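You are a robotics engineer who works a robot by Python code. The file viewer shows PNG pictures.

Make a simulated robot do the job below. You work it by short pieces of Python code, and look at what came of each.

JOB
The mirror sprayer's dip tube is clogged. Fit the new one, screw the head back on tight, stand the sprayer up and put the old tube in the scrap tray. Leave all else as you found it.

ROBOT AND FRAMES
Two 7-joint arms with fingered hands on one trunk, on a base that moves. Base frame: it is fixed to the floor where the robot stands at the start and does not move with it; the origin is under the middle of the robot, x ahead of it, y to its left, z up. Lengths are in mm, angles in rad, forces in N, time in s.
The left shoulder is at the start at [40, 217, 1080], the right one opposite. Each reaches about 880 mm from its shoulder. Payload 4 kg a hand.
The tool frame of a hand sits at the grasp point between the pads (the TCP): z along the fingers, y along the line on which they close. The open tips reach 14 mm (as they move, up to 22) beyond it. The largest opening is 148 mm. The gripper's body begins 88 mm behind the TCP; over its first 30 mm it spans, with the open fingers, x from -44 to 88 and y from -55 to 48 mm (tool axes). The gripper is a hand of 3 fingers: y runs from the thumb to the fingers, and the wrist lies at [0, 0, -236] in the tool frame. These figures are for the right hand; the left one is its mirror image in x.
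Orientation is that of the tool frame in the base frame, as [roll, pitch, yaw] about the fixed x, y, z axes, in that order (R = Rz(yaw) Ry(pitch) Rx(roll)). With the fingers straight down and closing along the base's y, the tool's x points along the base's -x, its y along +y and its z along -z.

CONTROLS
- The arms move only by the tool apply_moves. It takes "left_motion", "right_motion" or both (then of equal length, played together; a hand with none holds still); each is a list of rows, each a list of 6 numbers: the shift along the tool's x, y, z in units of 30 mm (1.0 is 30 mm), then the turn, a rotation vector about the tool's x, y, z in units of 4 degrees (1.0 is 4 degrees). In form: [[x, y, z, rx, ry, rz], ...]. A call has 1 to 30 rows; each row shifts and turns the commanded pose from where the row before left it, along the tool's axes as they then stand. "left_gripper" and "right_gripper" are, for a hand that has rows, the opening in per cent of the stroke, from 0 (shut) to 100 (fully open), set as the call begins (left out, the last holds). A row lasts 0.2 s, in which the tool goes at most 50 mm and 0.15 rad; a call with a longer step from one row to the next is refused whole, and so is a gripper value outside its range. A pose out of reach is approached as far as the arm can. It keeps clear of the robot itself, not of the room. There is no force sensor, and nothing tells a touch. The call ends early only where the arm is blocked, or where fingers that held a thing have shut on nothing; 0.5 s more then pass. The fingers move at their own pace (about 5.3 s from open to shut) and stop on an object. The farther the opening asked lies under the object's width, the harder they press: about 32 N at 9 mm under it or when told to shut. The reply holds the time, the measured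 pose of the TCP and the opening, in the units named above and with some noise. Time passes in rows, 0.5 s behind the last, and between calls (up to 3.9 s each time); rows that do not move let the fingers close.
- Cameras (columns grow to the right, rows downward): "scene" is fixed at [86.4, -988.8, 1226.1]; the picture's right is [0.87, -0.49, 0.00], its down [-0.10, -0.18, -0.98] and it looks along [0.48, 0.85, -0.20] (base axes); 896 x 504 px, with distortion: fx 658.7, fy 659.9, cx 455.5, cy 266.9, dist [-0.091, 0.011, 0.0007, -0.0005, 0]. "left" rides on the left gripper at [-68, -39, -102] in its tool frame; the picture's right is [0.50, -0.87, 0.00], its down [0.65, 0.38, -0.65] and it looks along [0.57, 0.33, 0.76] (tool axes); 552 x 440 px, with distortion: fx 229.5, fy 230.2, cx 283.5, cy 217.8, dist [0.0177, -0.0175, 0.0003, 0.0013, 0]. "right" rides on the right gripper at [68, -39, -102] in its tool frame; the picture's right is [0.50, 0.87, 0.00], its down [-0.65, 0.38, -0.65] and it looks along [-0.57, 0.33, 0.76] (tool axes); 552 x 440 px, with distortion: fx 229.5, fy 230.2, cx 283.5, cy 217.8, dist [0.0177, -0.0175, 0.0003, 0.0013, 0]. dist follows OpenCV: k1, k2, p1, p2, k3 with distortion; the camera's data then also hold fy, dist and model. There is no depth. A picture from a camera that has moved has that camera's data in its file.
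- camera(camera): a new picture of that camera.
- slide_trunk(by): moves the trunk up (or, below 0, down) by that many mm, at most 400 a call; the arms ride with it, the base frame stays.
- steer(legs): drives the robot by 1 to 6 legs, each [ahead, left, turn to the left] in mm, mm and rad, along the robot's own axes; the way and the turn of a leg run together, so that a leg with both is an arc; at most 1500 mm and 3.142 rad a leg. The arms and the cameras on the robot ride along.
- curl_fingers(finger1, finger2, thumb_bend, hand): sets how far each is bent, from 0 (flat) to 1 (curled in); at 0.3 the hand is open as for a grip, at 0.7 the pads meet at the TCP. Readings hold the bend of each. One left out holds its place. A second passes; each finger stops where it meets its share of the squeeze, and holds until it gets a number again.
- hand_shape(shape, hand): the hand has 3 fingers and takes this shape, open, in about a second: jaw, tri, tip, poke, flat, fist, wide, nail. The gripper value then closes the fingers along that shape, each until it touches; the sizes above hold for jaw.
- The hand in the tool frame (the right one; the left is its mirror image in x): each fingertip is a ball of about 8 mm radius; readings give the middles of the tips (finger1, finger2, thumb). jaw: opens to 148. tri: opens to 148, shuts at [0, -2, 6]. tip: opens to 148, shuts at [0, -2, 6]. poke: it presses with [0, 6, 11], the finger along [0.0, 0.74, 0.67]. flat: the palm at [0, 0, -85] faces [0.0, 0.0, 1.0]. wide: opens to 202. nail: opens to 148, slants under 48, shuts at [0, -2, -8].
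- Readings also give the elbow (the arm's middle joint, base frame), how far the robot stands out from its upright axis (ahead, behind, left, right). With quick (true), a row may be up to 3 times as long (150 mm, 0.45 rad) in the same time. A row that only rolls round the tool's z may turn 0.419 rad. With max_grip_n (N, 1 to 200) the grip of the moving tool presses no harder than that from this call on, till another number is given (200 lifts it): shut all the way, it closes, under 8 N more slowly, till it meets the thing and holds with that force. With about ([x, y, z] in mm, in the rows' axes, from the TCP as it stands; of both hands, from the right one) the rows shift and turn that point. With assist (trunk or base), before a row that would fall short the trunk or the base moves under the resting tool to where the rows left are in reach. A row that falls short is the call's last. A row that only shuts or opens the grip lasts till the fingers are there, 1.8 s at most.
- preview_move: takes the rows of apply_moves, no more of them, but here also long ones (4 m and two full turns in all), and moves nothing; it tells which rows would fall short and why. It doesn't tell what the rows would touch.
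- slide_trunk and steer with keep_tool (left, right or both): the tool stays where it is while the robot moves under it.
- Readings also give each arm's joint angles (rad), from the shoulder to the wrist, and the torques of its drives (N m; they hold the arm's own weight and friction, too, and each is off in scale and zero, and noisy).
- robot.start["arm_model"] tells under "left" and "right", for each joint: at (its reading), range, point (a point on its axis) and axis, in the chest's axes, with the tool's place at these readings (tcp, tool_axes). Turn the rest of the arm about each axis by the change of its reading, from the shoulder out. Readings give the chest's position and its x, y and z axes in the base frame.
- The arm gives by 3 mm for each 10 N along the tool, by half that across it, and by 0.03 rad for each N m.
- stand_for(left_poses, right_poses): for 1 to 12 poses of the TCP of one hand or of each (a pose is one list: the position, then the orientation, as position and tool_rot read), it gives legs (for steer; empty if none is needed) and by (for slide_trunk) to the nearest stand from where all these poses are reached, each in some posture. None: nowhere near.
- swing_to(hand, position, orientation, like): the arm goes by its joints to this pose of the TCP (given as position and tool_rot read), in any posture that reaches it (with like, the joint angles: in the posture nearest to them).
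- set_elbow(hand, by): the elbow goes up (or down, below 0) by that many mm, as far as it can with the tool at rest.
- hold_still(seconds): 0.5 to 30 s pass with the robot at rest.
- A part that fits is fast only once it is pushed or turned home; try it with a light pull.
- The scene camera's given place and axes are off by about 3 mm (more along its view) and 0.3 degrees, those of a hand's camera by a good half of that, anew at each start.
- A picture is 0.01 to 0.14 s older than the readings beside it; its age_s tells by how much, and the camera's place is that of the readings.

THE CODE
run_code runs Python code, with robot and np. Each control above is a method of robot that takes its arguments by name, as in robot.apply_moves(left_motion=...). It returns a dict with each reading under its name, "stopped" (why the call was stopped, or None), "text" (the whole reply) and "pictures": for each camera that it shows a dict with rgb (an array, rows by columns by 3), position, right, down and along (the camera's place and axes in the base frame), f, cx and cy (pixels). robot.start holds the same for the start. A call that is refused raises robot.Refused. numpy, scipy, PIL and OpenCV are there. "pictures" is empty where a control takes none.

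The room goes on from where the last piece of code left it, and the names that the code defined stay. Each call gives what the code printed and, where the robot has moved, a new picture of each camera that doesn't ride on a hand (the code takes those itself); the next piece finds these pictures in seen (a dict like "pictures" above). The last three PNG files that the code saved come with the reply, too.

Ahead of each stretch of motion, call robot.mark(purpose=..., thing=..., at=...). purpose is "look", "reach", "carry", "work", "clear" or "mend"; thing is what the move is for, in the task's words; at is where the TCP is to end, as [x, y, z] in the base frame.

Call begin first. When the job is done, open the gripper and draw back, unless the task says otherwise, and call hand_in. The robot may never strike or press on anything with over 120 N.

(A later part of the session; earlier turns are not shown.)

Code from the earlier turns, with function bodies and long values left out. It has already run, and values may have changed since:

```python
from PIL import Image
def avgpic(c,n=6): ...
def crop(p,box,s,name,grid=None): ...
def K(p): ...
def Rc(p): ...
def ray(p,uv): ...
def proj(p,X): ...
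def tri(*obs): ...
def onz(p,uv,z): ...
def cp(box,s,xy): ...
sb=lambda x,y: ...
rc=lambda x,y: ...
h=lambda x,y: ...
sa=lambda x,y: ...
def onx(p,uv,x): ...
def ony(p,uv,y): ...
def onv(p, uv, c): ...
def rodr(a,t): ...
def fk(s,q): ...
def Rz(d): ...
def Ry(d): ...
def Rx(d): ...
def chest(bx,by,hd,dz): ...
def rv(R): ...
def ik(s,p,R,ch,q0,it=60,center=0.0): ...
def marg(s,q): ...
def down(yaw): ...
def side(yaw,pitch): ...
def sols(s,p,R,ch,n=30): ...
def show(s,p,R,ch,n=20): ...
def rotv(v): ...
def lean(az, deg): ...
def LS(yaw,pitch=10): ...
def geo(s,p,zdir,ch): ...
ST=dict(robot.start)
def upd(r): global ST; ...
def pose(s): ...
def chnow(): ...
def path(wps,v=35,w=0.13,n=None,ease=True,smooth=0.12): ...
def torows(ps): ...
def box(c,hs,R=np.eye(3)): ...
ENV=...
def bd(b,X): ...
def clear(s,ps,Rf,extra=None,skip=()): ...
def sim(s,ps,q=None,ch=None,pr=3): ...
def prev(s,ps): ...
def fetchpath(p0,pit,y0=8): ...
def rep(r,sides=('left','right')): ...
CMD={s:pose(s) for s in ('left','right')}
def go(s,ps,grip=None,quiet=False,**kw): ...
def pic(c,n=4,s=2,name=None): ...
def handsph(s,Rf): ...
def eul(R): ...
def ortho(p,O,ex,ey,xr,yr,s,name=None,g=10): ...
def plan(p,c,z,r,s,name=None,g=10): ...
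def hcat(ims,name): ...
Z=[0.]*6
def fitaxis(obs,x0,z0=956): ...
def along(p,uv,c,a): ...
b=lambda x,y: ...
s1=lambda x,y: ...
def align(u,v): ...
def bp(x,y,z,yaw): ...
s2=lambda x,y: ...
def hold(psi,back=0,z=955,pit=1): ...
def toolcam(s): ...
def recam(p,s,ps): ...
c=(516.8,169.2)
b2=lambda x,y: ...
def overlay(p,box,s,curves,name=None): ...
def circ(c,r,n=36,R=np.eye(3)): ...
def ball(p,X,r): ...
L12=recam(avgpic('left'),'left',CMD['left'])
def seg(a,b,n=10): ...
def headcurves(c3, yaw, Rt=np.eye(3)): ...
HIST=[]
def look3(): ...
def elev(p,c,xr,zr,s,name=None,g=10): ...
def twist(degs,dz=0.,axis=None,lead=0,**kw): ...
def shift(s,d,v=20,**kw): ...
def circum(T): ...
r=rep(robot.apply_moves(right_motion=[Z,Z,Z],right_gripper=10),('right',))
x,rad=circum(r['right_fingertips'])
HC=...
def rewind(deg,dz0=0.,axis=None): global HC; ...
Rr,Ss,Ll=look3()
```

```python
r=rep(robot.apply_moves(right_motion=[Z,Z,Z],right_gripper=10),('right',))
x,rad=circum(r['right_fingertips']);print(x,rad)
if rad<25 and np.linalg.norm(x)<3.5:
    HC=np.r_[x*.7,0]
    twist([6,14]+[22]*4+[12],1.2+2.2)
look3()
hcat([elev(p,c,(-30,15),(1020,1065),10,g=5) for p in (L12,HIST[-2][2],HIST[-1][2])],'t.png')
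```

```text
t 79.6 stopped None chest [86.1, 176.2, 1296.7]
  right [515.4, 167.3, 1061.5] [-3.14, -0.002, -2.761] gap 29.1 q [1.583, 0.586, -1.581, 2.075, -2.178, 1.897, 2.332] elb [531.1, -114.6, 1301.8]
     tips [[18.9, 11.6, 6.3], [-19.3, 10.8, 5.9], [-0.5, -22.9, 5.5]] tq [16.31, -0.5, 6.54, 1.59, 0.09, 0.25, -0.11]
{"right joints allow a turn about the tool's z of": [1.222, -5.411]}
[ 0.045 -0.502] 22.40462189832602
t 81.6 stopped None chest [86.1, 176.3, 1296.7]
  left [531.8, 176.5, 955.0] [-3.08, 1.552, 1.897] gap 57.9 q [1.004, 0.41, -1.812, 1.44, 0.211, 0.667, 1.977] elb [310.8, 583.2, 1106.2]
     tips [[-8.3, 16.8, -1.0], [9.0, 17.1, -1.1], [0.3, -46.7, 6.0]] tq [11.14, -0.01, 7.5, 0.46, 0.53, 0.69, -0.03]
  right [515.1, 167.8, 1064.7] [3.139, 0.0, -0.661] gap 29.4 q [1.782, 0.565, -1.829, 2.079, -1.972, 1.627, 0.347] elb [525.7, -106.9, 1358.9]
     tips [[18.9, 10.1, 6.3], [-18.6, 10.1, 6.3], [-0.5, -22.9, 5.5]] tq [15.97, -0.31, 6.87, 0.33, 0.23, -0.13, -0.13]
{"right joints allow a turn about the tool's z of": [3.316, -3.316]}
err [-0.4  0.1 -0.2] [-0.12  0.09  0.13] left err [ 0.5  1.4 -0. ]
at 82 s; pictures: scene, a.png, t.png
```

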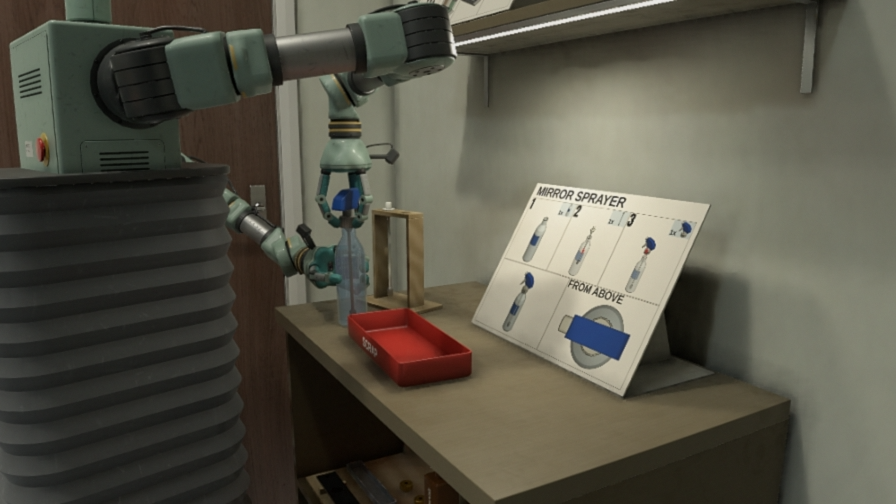

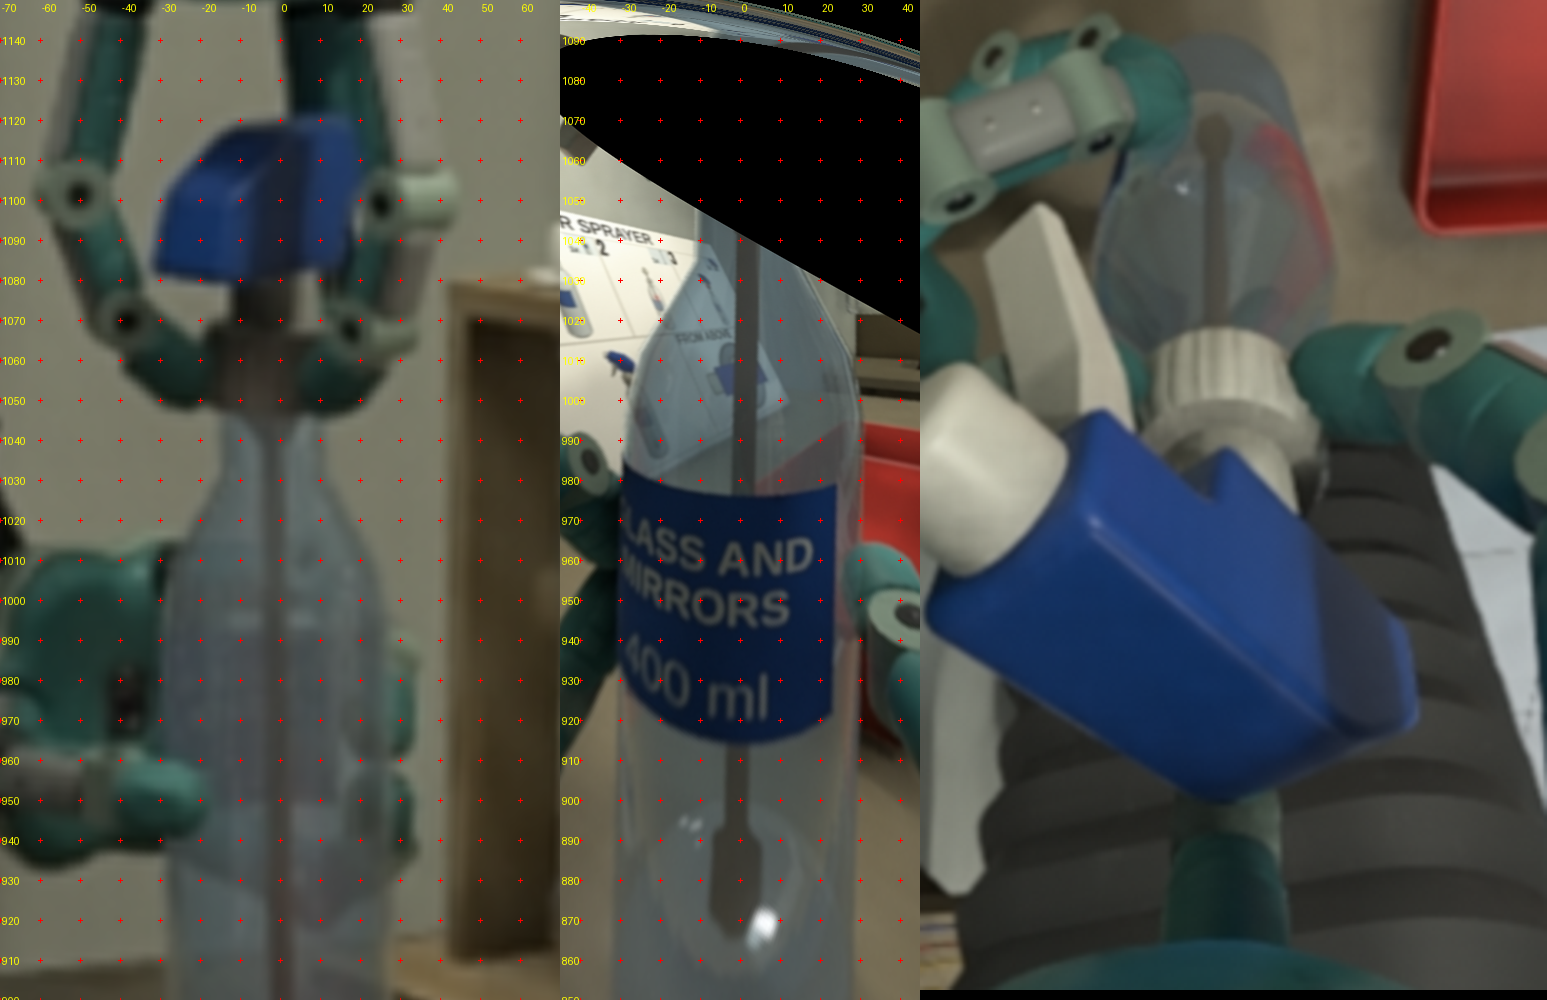

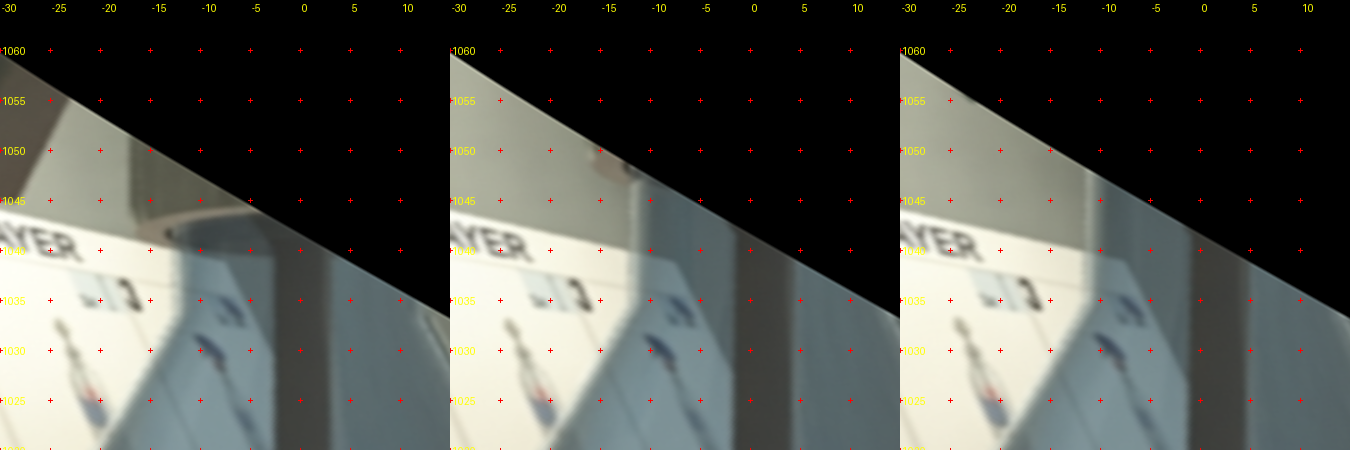

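```python
FREE=CMD['right'];FREEPIC=HIST[-1];print(FREE[0])
robot.mark(purpose='carry',thing='sprayer head',at=[650,50,876])
r=shift('right',(0,0,6),v=3);print(r['left_joint torques'],r['left_position'])
if r['left_joint torques'][2]>6.3:
    r=shift('right',(0,0,40),v=12);print(r['left_joint torques'],r['left_position'])
Rr,Ss,Ll=look3();elev(Ss,c,(-40,40),(1020,1120),10,'t.png',g=5);
```

```text
[ 515.461  167.705 1064.85 ]
t 82.9 stopped None chest [86.1, 176.3, 1296.7]
  right [515.3, 166.8, 1071.7] [3.137, 0.0, -0.662] gap 29.5 q [1.794, 0.567, -1.822, 2.077, -1.96, 1.637, 0.34] elb [525.6, -107.5, 1363.3]
     tips [[18.9, 10.1, 6.3], [-18.6, 10.1, 6.3], [-0.5, -22.9, 5.5]] tq [16.34, -0.91, 7.12, 0.9, 0.16, -0.2, -0.11]
{"right joints allow a turn about the tool's z of": [3.316, -3.316]}
  err [-0.2 -0.9  0.8] [-0.21  0.16  0.07]
[10.32, 0.44, 7.7, 0.16, 0.43, 0.61, -0.1] [531.9, 176.4, 955.4]
t 84.4 stopped None chest [86.1, 176.3, 1296.7]
  right [516.6, 166.9, 1110.8] [3.137, 0.0, -0.662] gap 29.6 q [1.871, 0.571, -1.785, 2.061, -1.888, 1.696, 0.286] elb [518.3, -110.8, 1389.0]
     tips [[18.9, 10.1, 6.3], [-18.6, 10.1, 6.3], [-0.5, -22.9, 5.5]] tq [16.12, -0.68, 7.22, 0.56, 0.17, -0.15, -0.09]
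{"right joints allow a turn about the tool's z of": [3.316, -3.316]}
  err [ 1.1 -0.8 -0.1] [-0.21  0.16  0.07]
[11.01, 0.31, 7.35, 0.48, 0.42, 0.62, 0.02] [531.9, 176.6, 955.3]
at 84 s; pictures: scene, a.png, t.png
```

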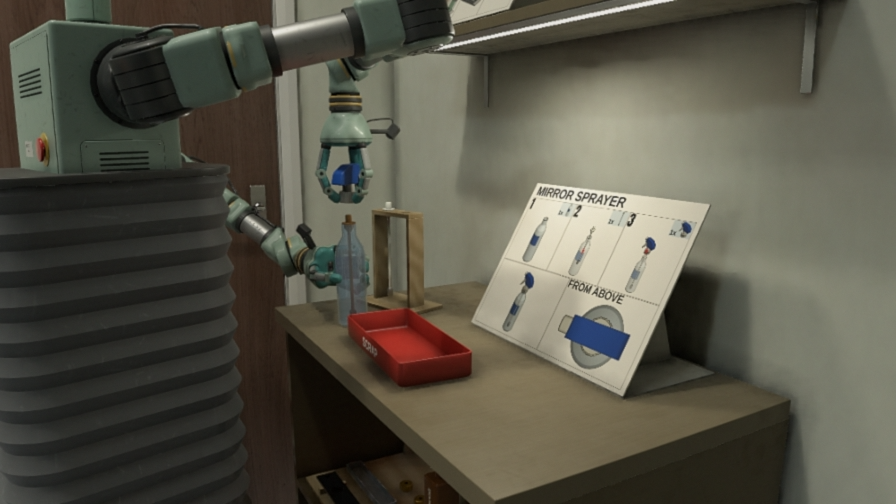

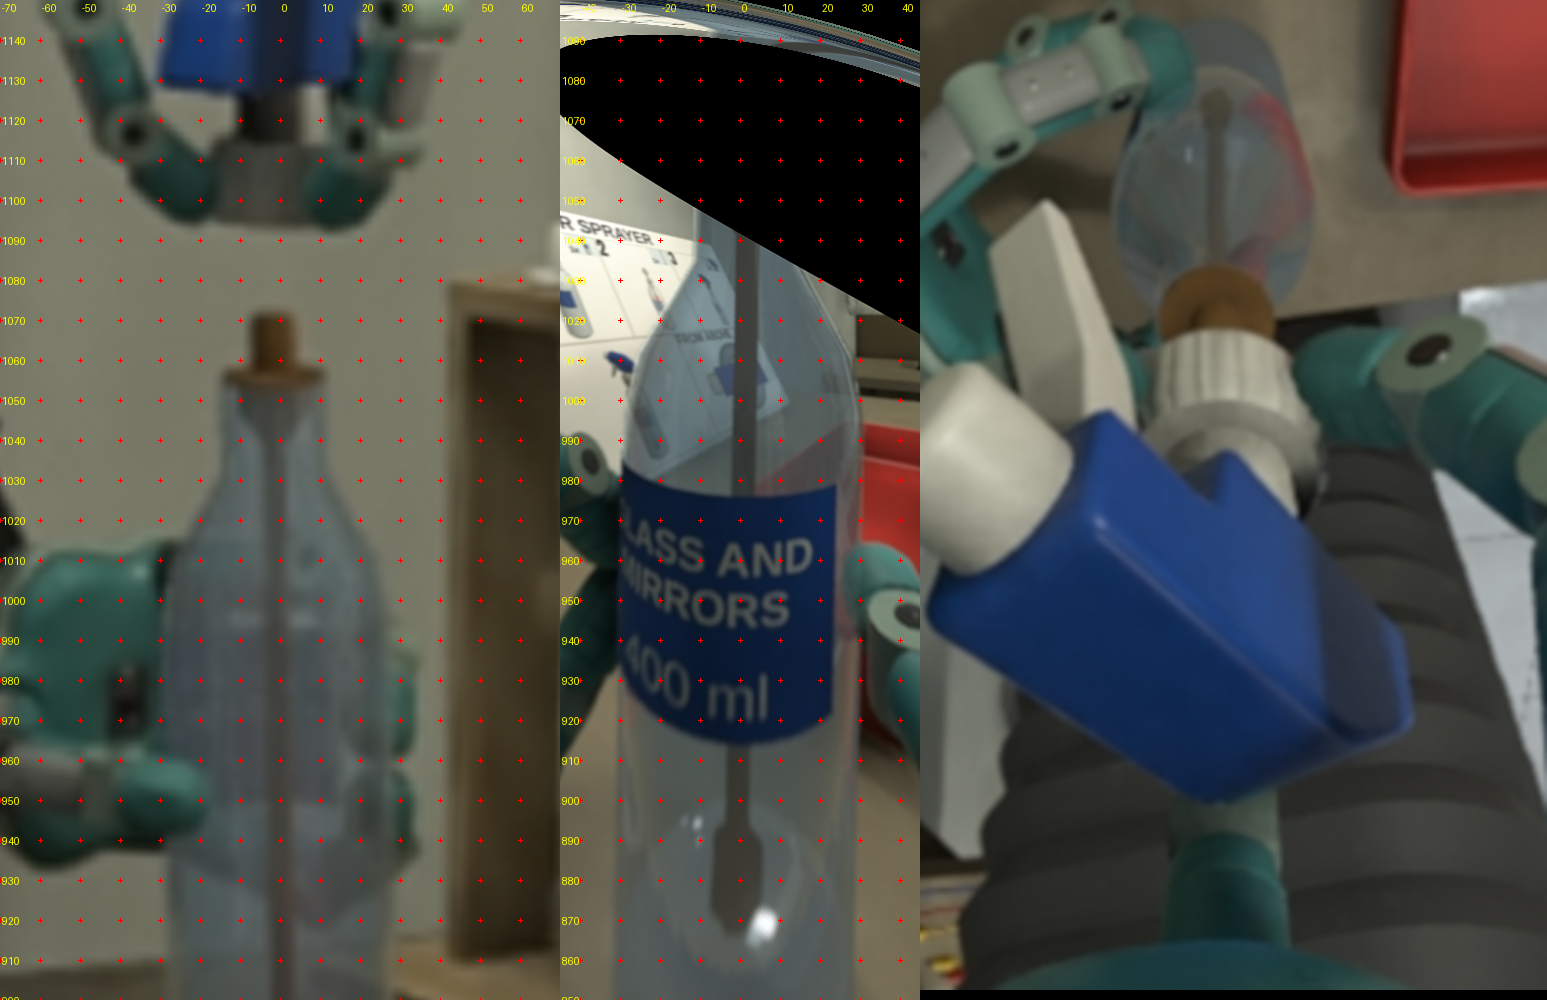

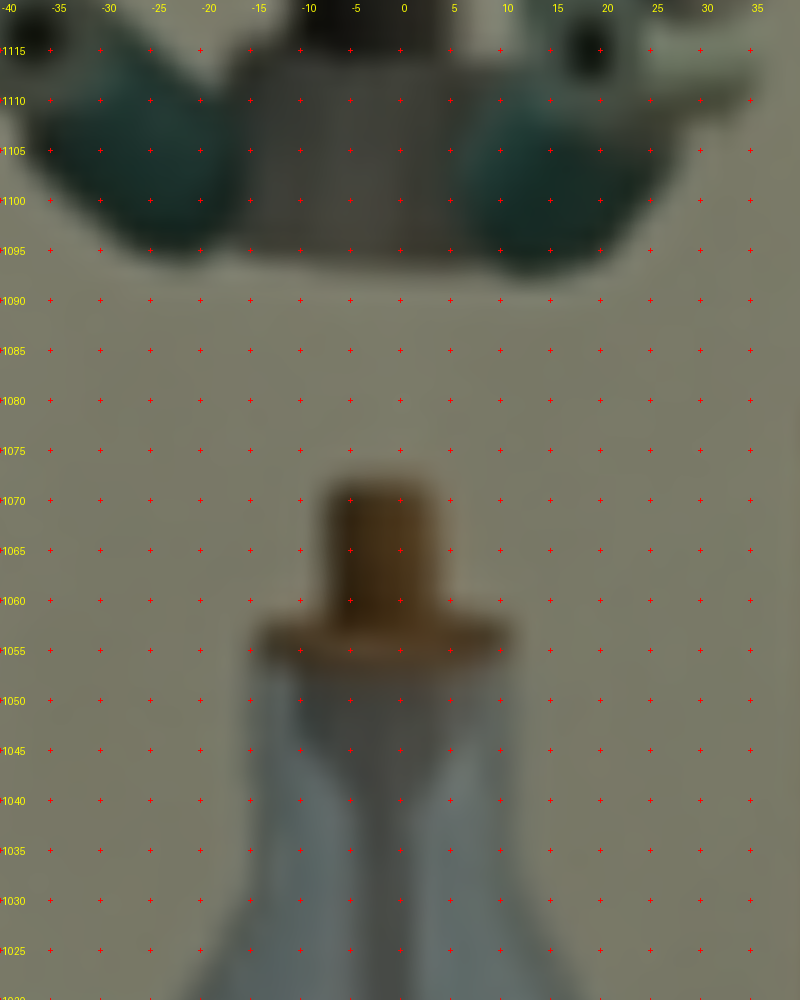

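```python
PUT=np.array([610,-265.])
ENV['bottle']=box((516,169,967),(29,29,108))
ps=path([CMD['right'],((555,30,1095),down(158)),((603,-225,975),down(184)),((*PUT,915),down(190)),((*PUT,884),down(190))],v=36)
print(clear('right',ps[1:],23));sim('right',ps);r=prev('right',ps)
robot.mark(purpose='carry',thing='sprayer head',at=[610,-265,877])
if 'every row' in r['text']:
    go('right',ps)
    Ss=avgpic('scene',6);Rr=recam(pic('right'),'right',CMD['right'])
    elev(Ss,PUT,(-70,70),(840,980),7,'a.png')
```

```text
{'table': (10, 16, 0), 'tray': (26, 16, 12), 'board': (56, 16, 2), 'bottle': (19, 1, 10)}
0 [ 1.87  0.57 -1.79  2.05 -1.89  1.69  0.28] m 0.46 e 0.0 elb [ 522. -109. 1385.]
3 [ 1.91  0.76 -1.87  2.09 -1.9   1.68 -0.03] m 0.43 e 0.0 elb [ 498. -178. 1383.]
6 [ 1.93  1.02 -1.96  2.07 -1.96  1.7  -0.49] m 0.44 e 0.0 elb [ 452. -257. 1362.]
9 [ 1.87  1.24 -1.99  1.97 -2.05  1.7  -0.96] m 0.55 e 0.0 elb [ 401. -313. 1329.]
12 [ 1.7   1.37 -1.93  1.77 -2.07  1.6  -1.39] m 0.63 e 0.0 elb [ 367. -338. 1300.]
15 [ 1.44  1.36 -1.87  1.51 -1.95  1.35 -1.7 ] m 0.7 e 0.0 elb [ 366. -338. 1274.]
17 [ 1.29  1.32 -1.81  1.44 -1.92  1.24 -1.69] m 0.75 e 0.0 elb [ 376. -330. 1257.]
every row is in reach
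right fingertips at the last pose, as now bent (base frame): [[630.0, -273.0, 879.0], [594.0, -279.0, 879.0], [606.0, -243.0, 880.0]]
t 88.4 stopped None chest [85.3, 172.8, 1298.1]
  right [608.7, -268.8, 883.8] [3.139, -0.002, 0.177] gap 29.6 q [1.559, 1.304, -2.175, 1.459, -1.805, 1.119, -1.653] elb [382.0, -326.7, 1281.3]
     tips [[18.7, 10.7, 6.1], [-18.4, 9.7, 6.2], [-0.5, -22.9, 5.5]] tq [10.19, -0.4, 6.4, 0.5, 0.14, -0.37, -0.07]
{"right joints allow a turn about the tool's z of": [4.712, -1.222]}
  err [-1.3 -3.8 -0.2] [-0.13 -0.14  0.14]
at 88 s; pictures: scene, right.png, a.png
```

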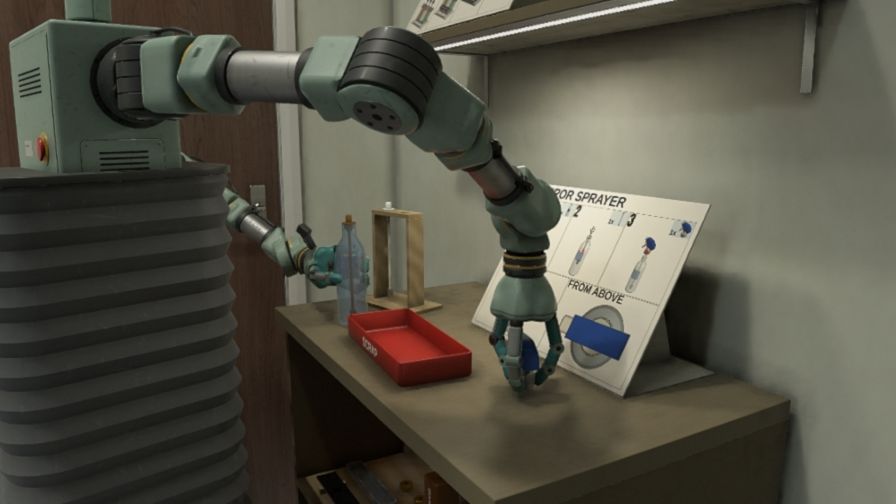

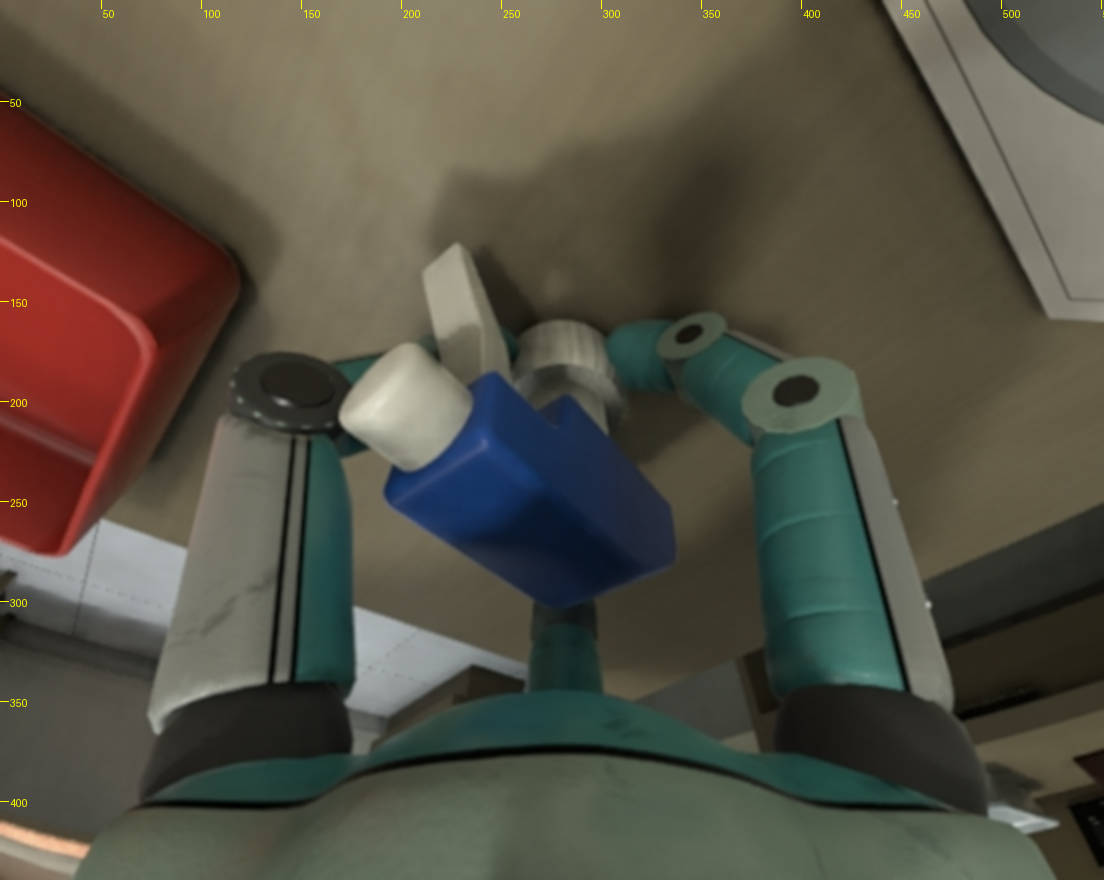

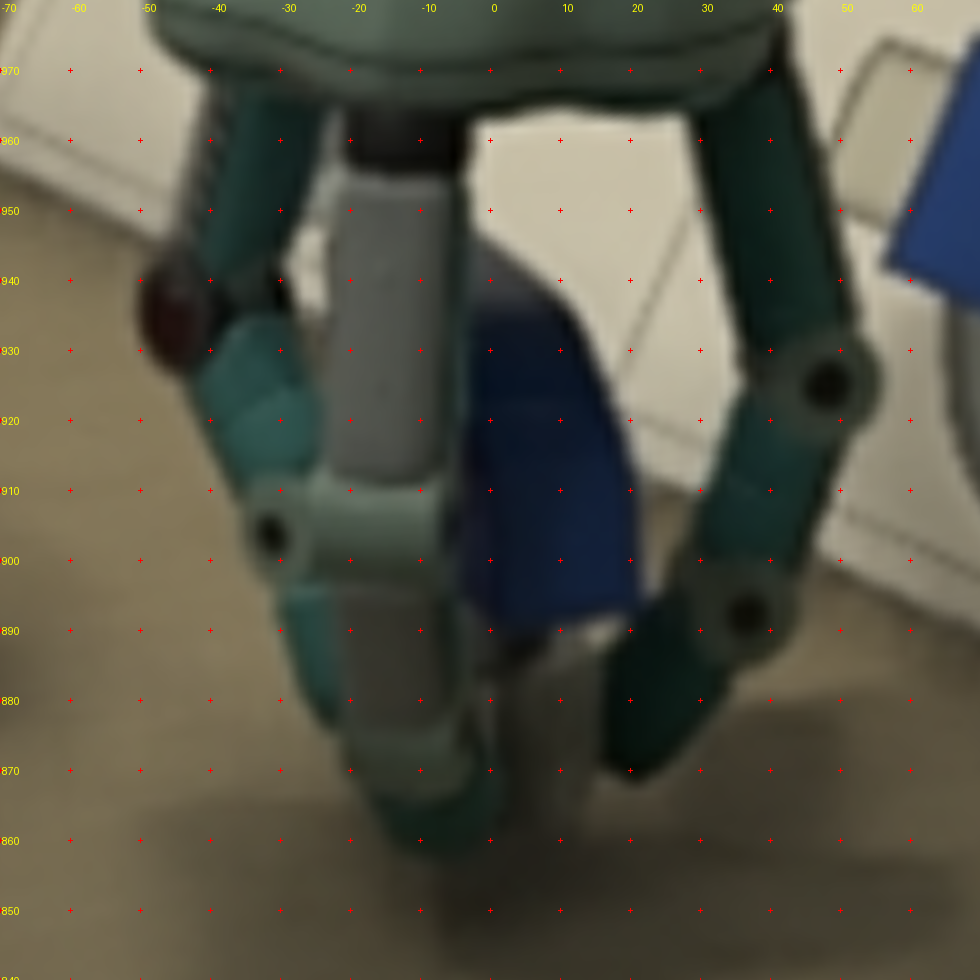

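```python
def force(s,tq0,off=0):
    q=np.array(ST[s+'_joint angles']);t,R,pts,axs=fk(s,q);t=t+R[:,2]*off;J=np.cross(axs,t-pts)/1000
    w=1/np.array([.35,.35,.25,.25,.08,.08,.08]);d=np.array(ST[s+'_joint torques'])-tq0
    return -chnow()[1]@np.linalg.lstsq(J*w[:,None],d*w,rcond=None)[0]
tq0=np.array(ST['right_joint torques'])
for d in (6.5,2,1.5,1.5):
    shift('right',(0,0,-d),v=4,quiet=True);F=force('right',tq0);print(CMD['right'][0],F,ST['right_joint torques'],ST['right_fingertips'])
    if F[2]>2.5:break
Ss=avgpic('scene',6);Rr=recam(pic('right'),'right',CMD['right'])
elev(Ss,PUT,(-70,70),(840,980),7,'a.png');
```

```text
err [ 0.3 -0.9  2. ] [-0.11 -0.25  0.14]
[ 610.  -265.   877.5] [ 0.704  0.502 -0.786] [10.38, 0.29, 6.11, 0.83, 0.05, -0.25, -0.01] [[18.7, 10.7, 6.1], [-18.4, 9.7, 6.2], [-0.5, -22.9, 5.5]]
  err [-1.4 -1.6  1.9] [-0.11 -0.25  0.14]
[ 610.  -265.   875.5] [ 0.219 -0.119  0.564] [9.84, -0.41, 6.23, 0.36, 0.23, -0.33, -0.02] [[18.7, 10.7, 6.1], [-18.4, 9.7, 6.2], [-0.5, -22.9, 5.5]]
  err [ 0.3 -1.7  1.8] [-0.11 -0.25  0.14]
[ 610. -265.  874.] [0.606 0.011 1.186] [9.51, 0.05, 5.94, 0.98, 0.14, -0.27, -0.04] [[18.7, 10.7, 6.1], [-18.4, 9.7, 6.2], [-0.5, -22.9, 5.5]]
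  err [ 0.2 -1.8  3.3] [-0.13 -0.14  0.03]
[ 610.  -265.   872.5] [-0.443  0.078  2.399] [9.62, -0.76, 5.84, 0.19, 0.14, -0.44, -0.1] [[17.7, 10.1, 5.1], [-18.3, 10.5, 6.4], [-0.5, -22.9, 5.5]]
at 92 s; pictures: scene, right.png, a.png
```

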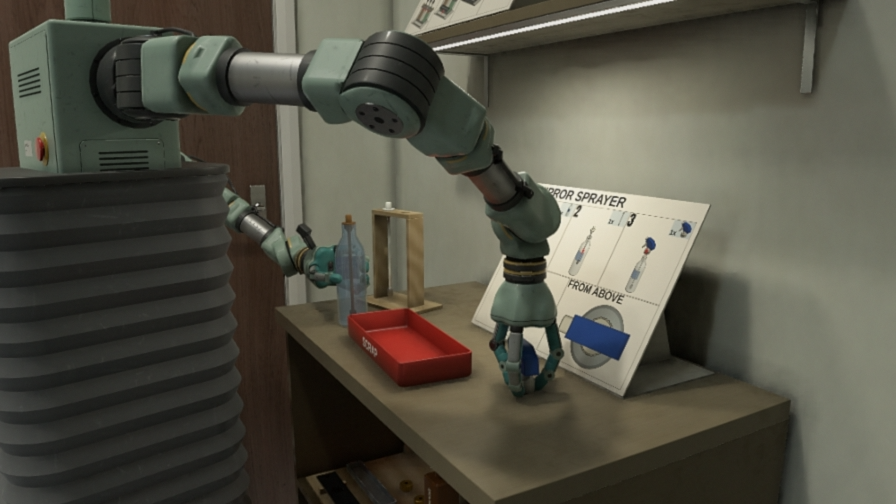

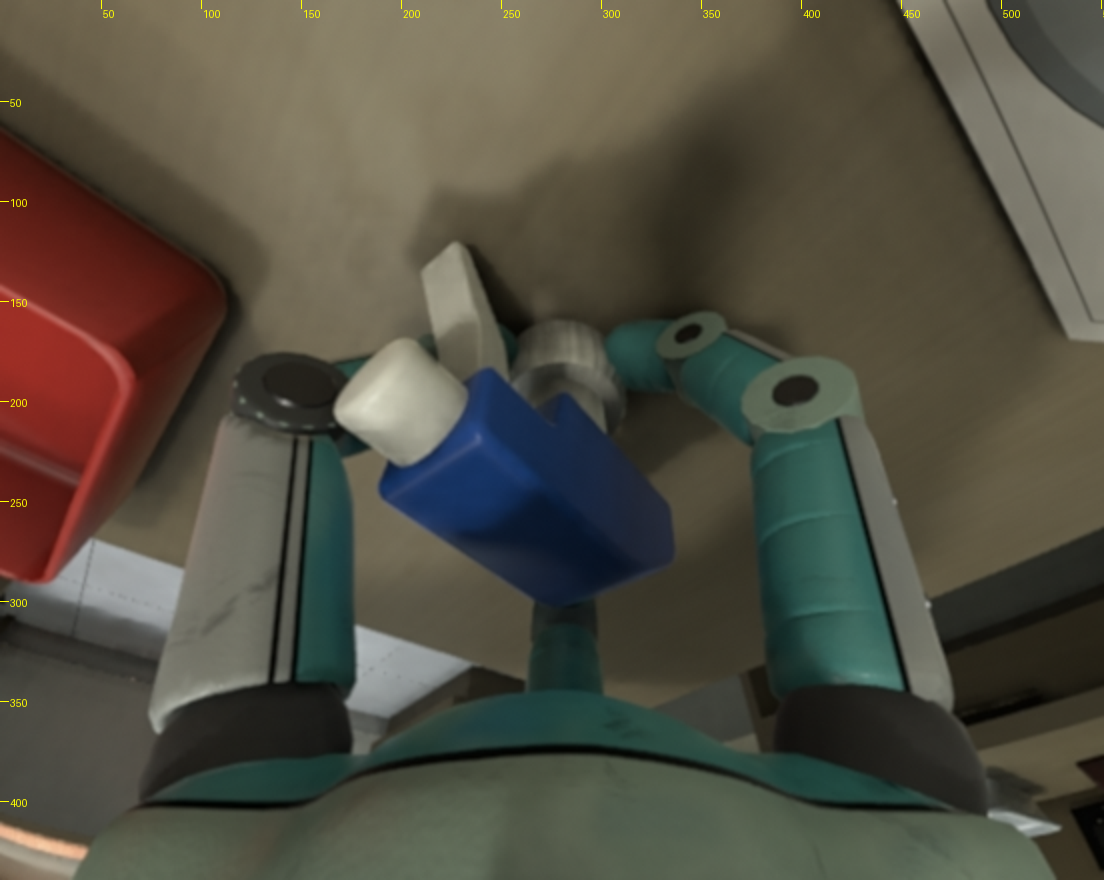

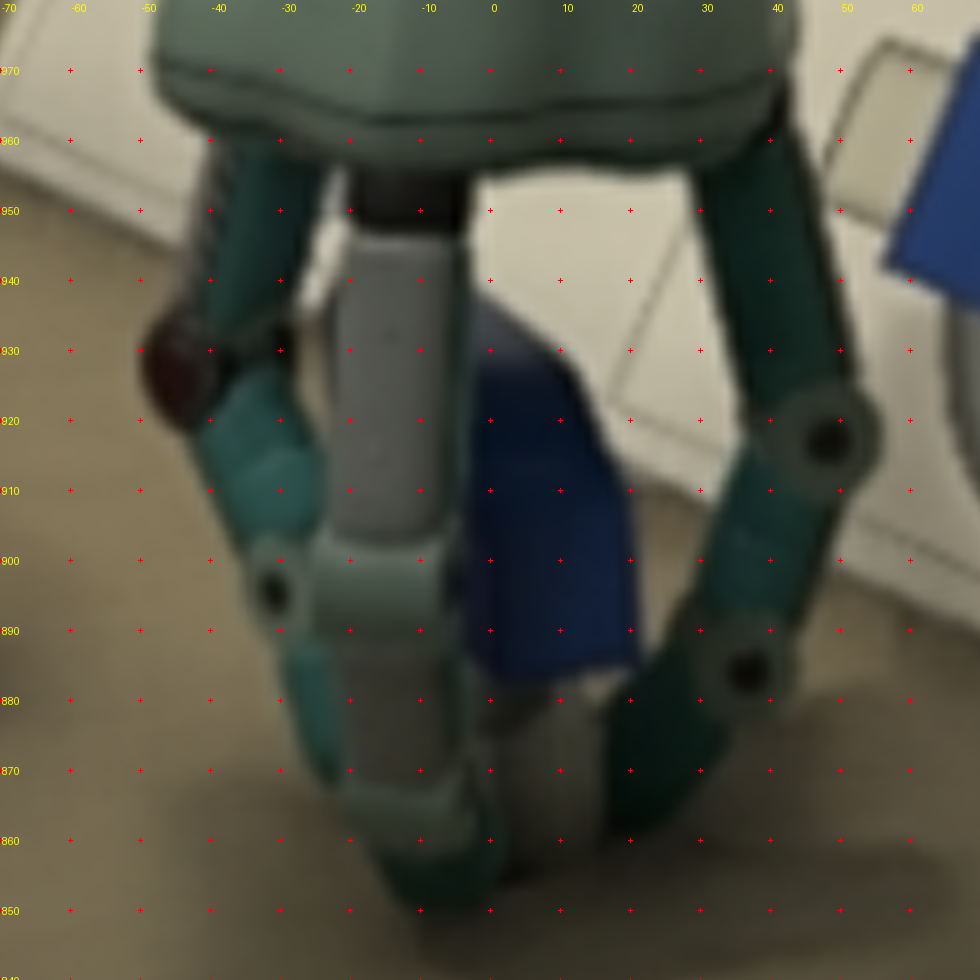

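```python
robot.mark(purpose='clear',thing='sprayer head',at=[610,-265,960])
HELDPIC=Rr
p,R=CMD['right'];ps=[(p+[0,0,z],R) for z in (0,0.7,0.7,0.7,1.5,3,3,3,3,3)]
go('right',ps,grip=62)
PUTPOSE=CMD['right']
Ss=avgpic('scene',6);Rr=recam(pic('right'),'right',CMD['right']);PUTPIC=Rr
elev(Ss,PUT,(-80,80),(840,980),6,'a.png');
```

```text
t 94.7 stopped None chest [85.4, 172.9, 1298.1]
  right [610.5, -266.1, 876.8] [3.139, -0.004, 0.177] gap 92.5 q [1.532, 1.288, -2.169, 1.442, -1.791, 1.094, -1.644] elb [385.8, -324.3, 1275.6]
     tips [[47.0, 27.6, 5.7], [-46.7, 26.0, 6.2], [-0.1, -54.6, 6.1]] tq [10.4, -0.09, 6.09, 0.69, 0.14, -0.25, -0.07]
{"right joints allow a turn about the tool's z of": [4.712, -1.222]}
  err [ 0.5 -1.1  1.3] [-0.11 -0.25  0.14]
at 95 s; pictures: scene, right.png, a.png
```

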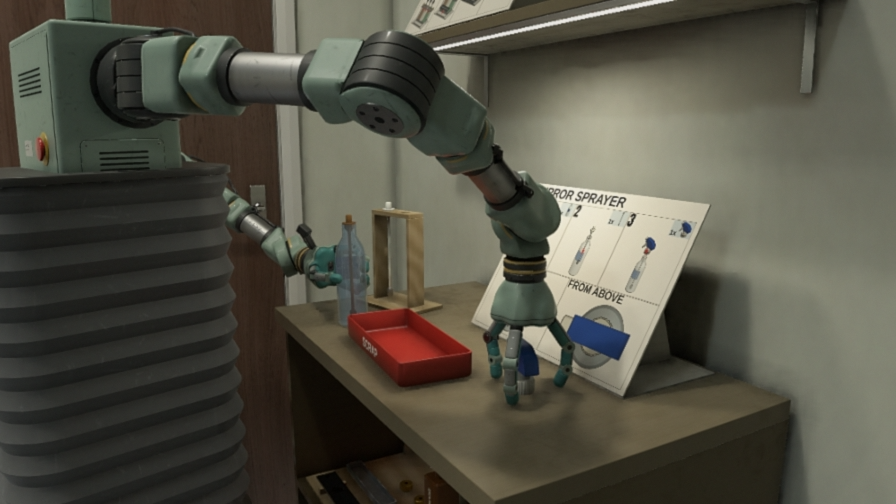

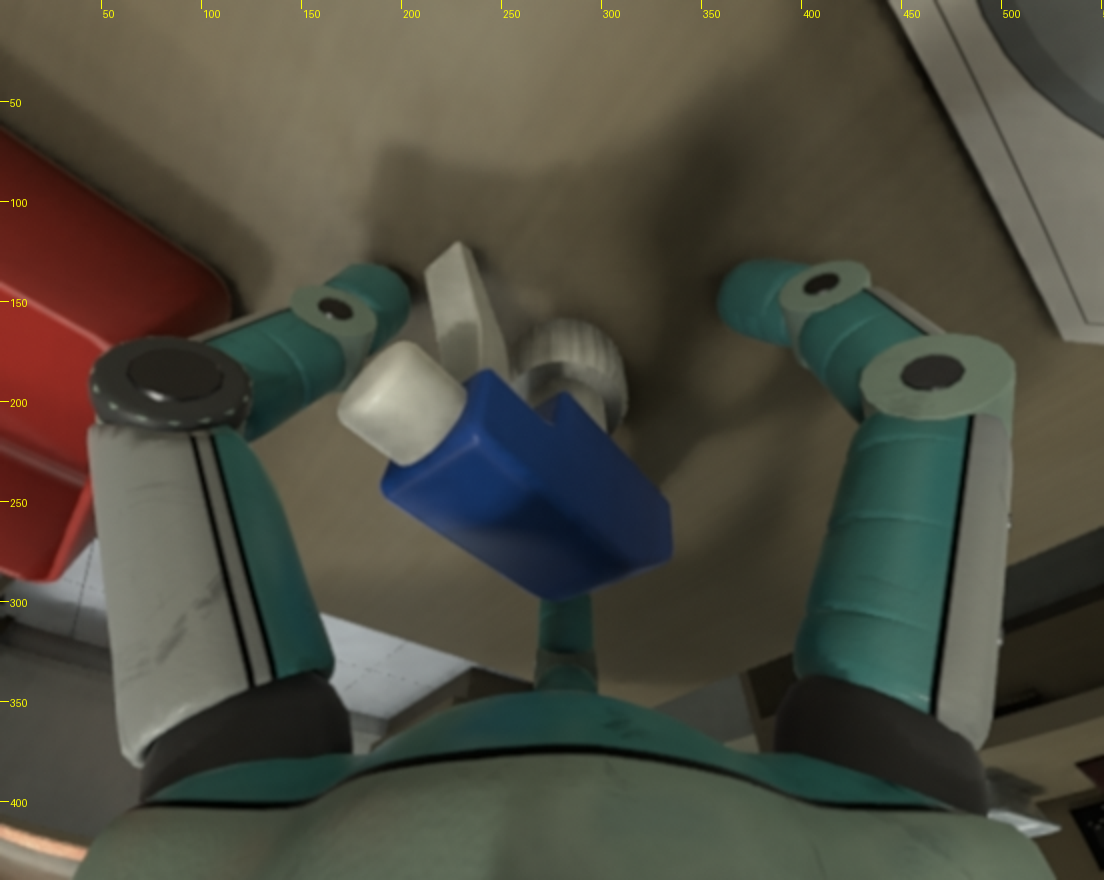

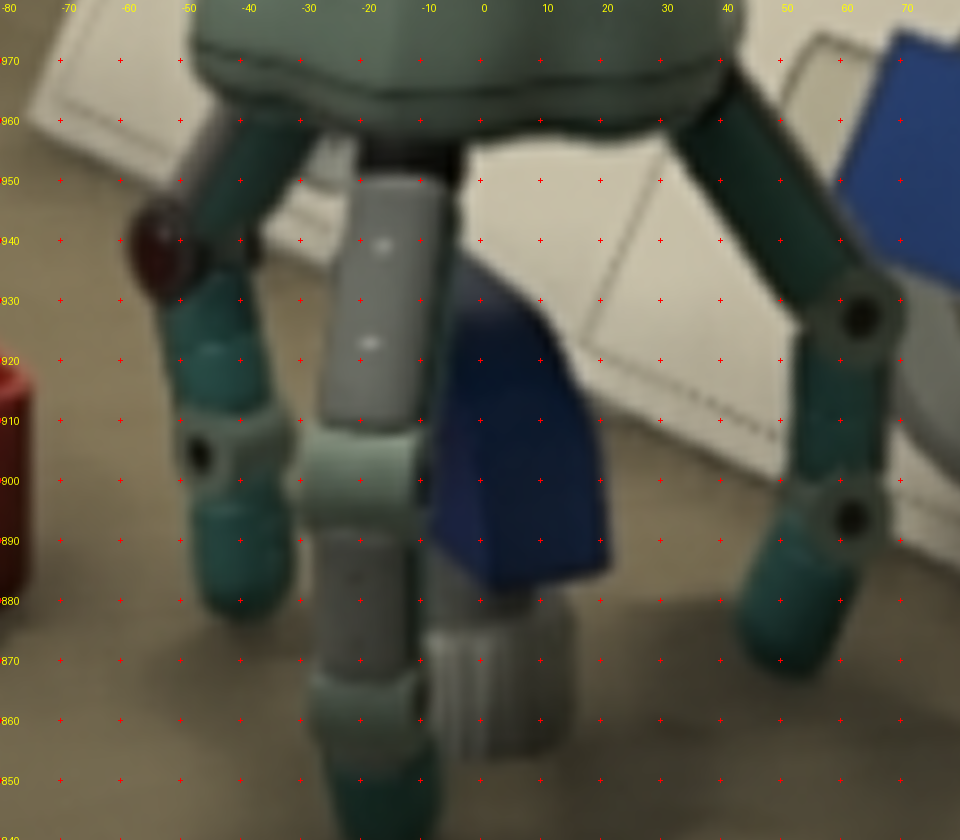

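```python
ENV['head']=box((611,-259,896),(43,18,36),Rz(73))
NECK=np.array([515.5,167.8]);TL=203.
def tubepose(tip,tilt,psi,az=86): R=lean(az+180,tilt)@down(psi);return np.array(tip,float)-R[:,2]*TL,R
ts=np.array([[0,0,z,7] for z in range(20,200,20)]+[[0,0,197,7]])
def droppath(psi): return [(np.r_[NECK,1275],down(psi)),tubepose((522,75,1070),8,psi),tubepose((528,45,970),38,psi),tubepose((532,52,890),64,psi),tubepose((533,55,872),70,psi)]
for psi in (176,296,56):
    print('psi',psi)
    ps=path([CMD['right'],(np.r_[PUT,965],down(190)),((540,60,1120),down(psi)),(np.r_[NECK,1074],down(psi)),(np.r_[NECK,1275],down(psi))])
    q=sim('right',ps,pr=0);ps=path(droppath(psi));print(len(ps),clear('right',ps[2:],12,ts),ps[-1][0]);sim('right',ps,q,pr=4)
```

```text
psi 176
18 {'table': (8, 15, 30), 'tray': (-27, 15, 29), 'bottle': (0, 0, 30), 'head': (33, 15, 2)} [ 519.693 -135.293  941.43 ]
0 [ 2.14  0.53 -1.66  1.83 -1.72  2.02 -0.61] m 0.69 e 0.0 elb [ 487. -108. 1475.]
4 [ 2.19  0.89 -1.68  2.   -1.71  1.99 -0.76] m 0.51 e 0.0 elb [ 446. -230. 1442.]
8 [ 1.96  1.42 -1.59  2.13 -1.64  1.73 -1.01] m 0.39 e 0.0 elb [ 344. -352. 1328.]
12 [ 1.53  1.69 -1.74  1.94 -1.15  1.18 -1.63] m 0.57 e 0.001 elb [ 256. -386. 1293.]
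16 [ 1.11  1.46 -1.99  1.44 -0.32  1.29 -2.74] m 0.26 e 0.0 elb [ 323. -361. 1256.]
17 [ 0.99  1.41 -1.93  1.36 -0.29  1.36 -2.83] m 0.17 e 0.0 elb [ 332. -355. 1242.]
psi 296
18 {'table': (8, 15, 30), 'tray': (-27, 15, 29), 'bottle': (0, 0, 30), 'head': (33, 15, 7)} [ 519.693 -135.293  941.43 ]
0 [ 2.2   0.52 -1.74  1.83 -1.64  1.93 -2.7 ] m 0.31 e 0.0 elb [ 478. -108. 1490.]
4 [ 2.24  0.88 -1.75  2.   -1.66  1.94 -2.85] m 0.16 e 0.0 elb [ 440. -230. 1452.]
7 [ 2.37  1.26 -1.99  2.12 -1.57  1.7  -3.  ] m 0.0 e 0.008 elb [ 365. -330. 1387.]
8 [ 2.44  1.39 -2.13  2.18 -1.57  1.57 -3.  ] m 0.0 e 0.052 elb [ 337. -352. 1356.]
9 [ 2.74  1.49 -2.54  2.22 -1.57  1.43 -3.  ] m 0.0 e 0.104 elb [ 310. -367. 1332.]
10 [ 0.75  1.62 -0.66  2.25 -1.57  1.28 -3.  ] m 0.0 e 0.16 elb [ 288. -377. 1314.]
11 [ 1.52  1.66 -1.54  2.27 -1.57  1.14 -3.  ] m 0.0 e 0.221 elb [ 270. -382. 1298.]
12 [ 1.73  1.7  -1.87  2.27 -1.57  0.99 -3.  ] m 0.0 e 0.285 elb [ 256. -386. 1286.]
13 [ 2.07  1.73 -2.32  2.27 -1.6   0.85 -3.  ] m 0.0 e 0.356 elb [ 251. -385. 1263.]
14 [ 2.28  1.74 -2.57  2.24 -1.57  0.68 -3.  ] m 0.0 e 0.461 elb [ 254. -383. 1249.]
15 [ 2.02  1.72 -2.57  2.22 -1.55  0.47 -3.  ] m 0.0 e 0.494 elb [ 248. -385. 1258.]
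16 [ 1.76  1.55 -2.57  2.16 -1.37  0.07 -3.  ] m 0.0 e 0.563 elb [ 300. -372. 1278.]
17 [ 1.46  1.34 -2.57  1.36 -2.43 -1.4  -1.16] m 0.0 e 0.0 elb [ 360. -343. 1261.]
psi 56
18 {'table': (8, 15, 30), 'tray': (-27, 15, 29), 'bottle': (0, 0, 30), 'head': (33, 15, 12)} [ 519.693 -135.293  941.43 ]
0 [ 2.11  0.53 -1.61  1.83 -1.76  2.07  1.48] m 0.69 e 0.0 elb [ 492. -107. 1466.]
4 [ 2.16  0.89 -1.64  2.   -1.73  2.02  1.33] m 0.51 e 0.0 elb [ 449. -229. 1437.]
8 [ 1.93  1.42 -1.56  2.13 -1.65  1.73  1.08] m 0.39 e 0.0 elb [ 345. -352. 1327.]
12 [ 1.5   1.69 -1.72  1.94 -1.15  1.17  0.46] m 0.57 e 0.001 elb [ 257. -386. 1294.]
16 [ 1.09  1.46 -1.97  1.44 -0.33  1.29 -0.65] m 0.6 e 0.0 elb [ 323. -361. 1255.]
17 [ 0.99  1.41 -1.92  1.36 -0.29  1.36 -0.74] m 0.64 e 0.0 elb [ 332. -355. 1242.]
at 95 s; pictures: none, as the robot has not moved
```

```python
for tl in (70,74,77): print(tl,clear('right',[tubepose((533,62,871),tl,165)],22))
shift('right',(0,0,88),v=30,quiet=True)
robot.mark(purpose='reach',thing='old dip tube',at=[515.5,167.8,1074])
ps=path([CMD['right'],((570,-70,1075),down(180)),((522,135,1122),down(167)),(np.r_[NECK,1095],down(165))],v=40)
print(clear('right',ps,45));r=prev('right',ps)
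if 'every row' in r['text']:
    go('right',ps,grip=22)
    Rr,Ss,Ll=look3()
    overlay(Rr,(230,90,340,230),8,[circ((*NECK,1074.5),6),circ((*NECK,1060),12.5)],'t.png')
```

```text
70 {'table': (46, 0, 2), 'tray': (5, 0, 2), 'head': (41, 0, 2)}
74 {'table': (29, 0, 2), 'tray': (-10, 0, 2), 'head': (34, 0, 19)}
77 {'table': (16, 0, 2), 'tray': (-12, 0, 1), 'head': (19, 0, 19)}
  err [-0.9 -2.3  0.6] [-0.11 -0.25  0.14]
{'tray': (61, 0, 10), 'bottle': (5, 15, 0), 'head': (16, 0, 10)}
every row is in reach
right fingertips at the last pose, as now bent (base frame): [[554.0, 129.0, 1090.0], [463.0, 153.0, 1090.0], [529.0, 219.0, 1090.0]]
t 100.7 stopped None chest [85.2, 176.0, 1297.9]
  right [514.7, 166.0, 1098.0] [3.141, 0.002, -0.26] gap 31.4 q [1.785, 0.581, -1.721, 2.075, -1.974, 1.754, -0.117] elb [523.5, -112.1, 1364.6]
     tips [[20.8, 11.8, 6.0], [-20.4, 12.3, 6.3], [0.2, -24.8, 5.5]] tq [15.23, -0.75, 6.73, 0.79, 0.05, -0.32, -0.06]
{"right joints allow a turn about the tool's z of": [3.665, -2.967]}
  err [-0.8 -1.8  3. ] [-0.    0.12  0.1 ]
at 101 s; pictures: scene, a.png, t.png
```

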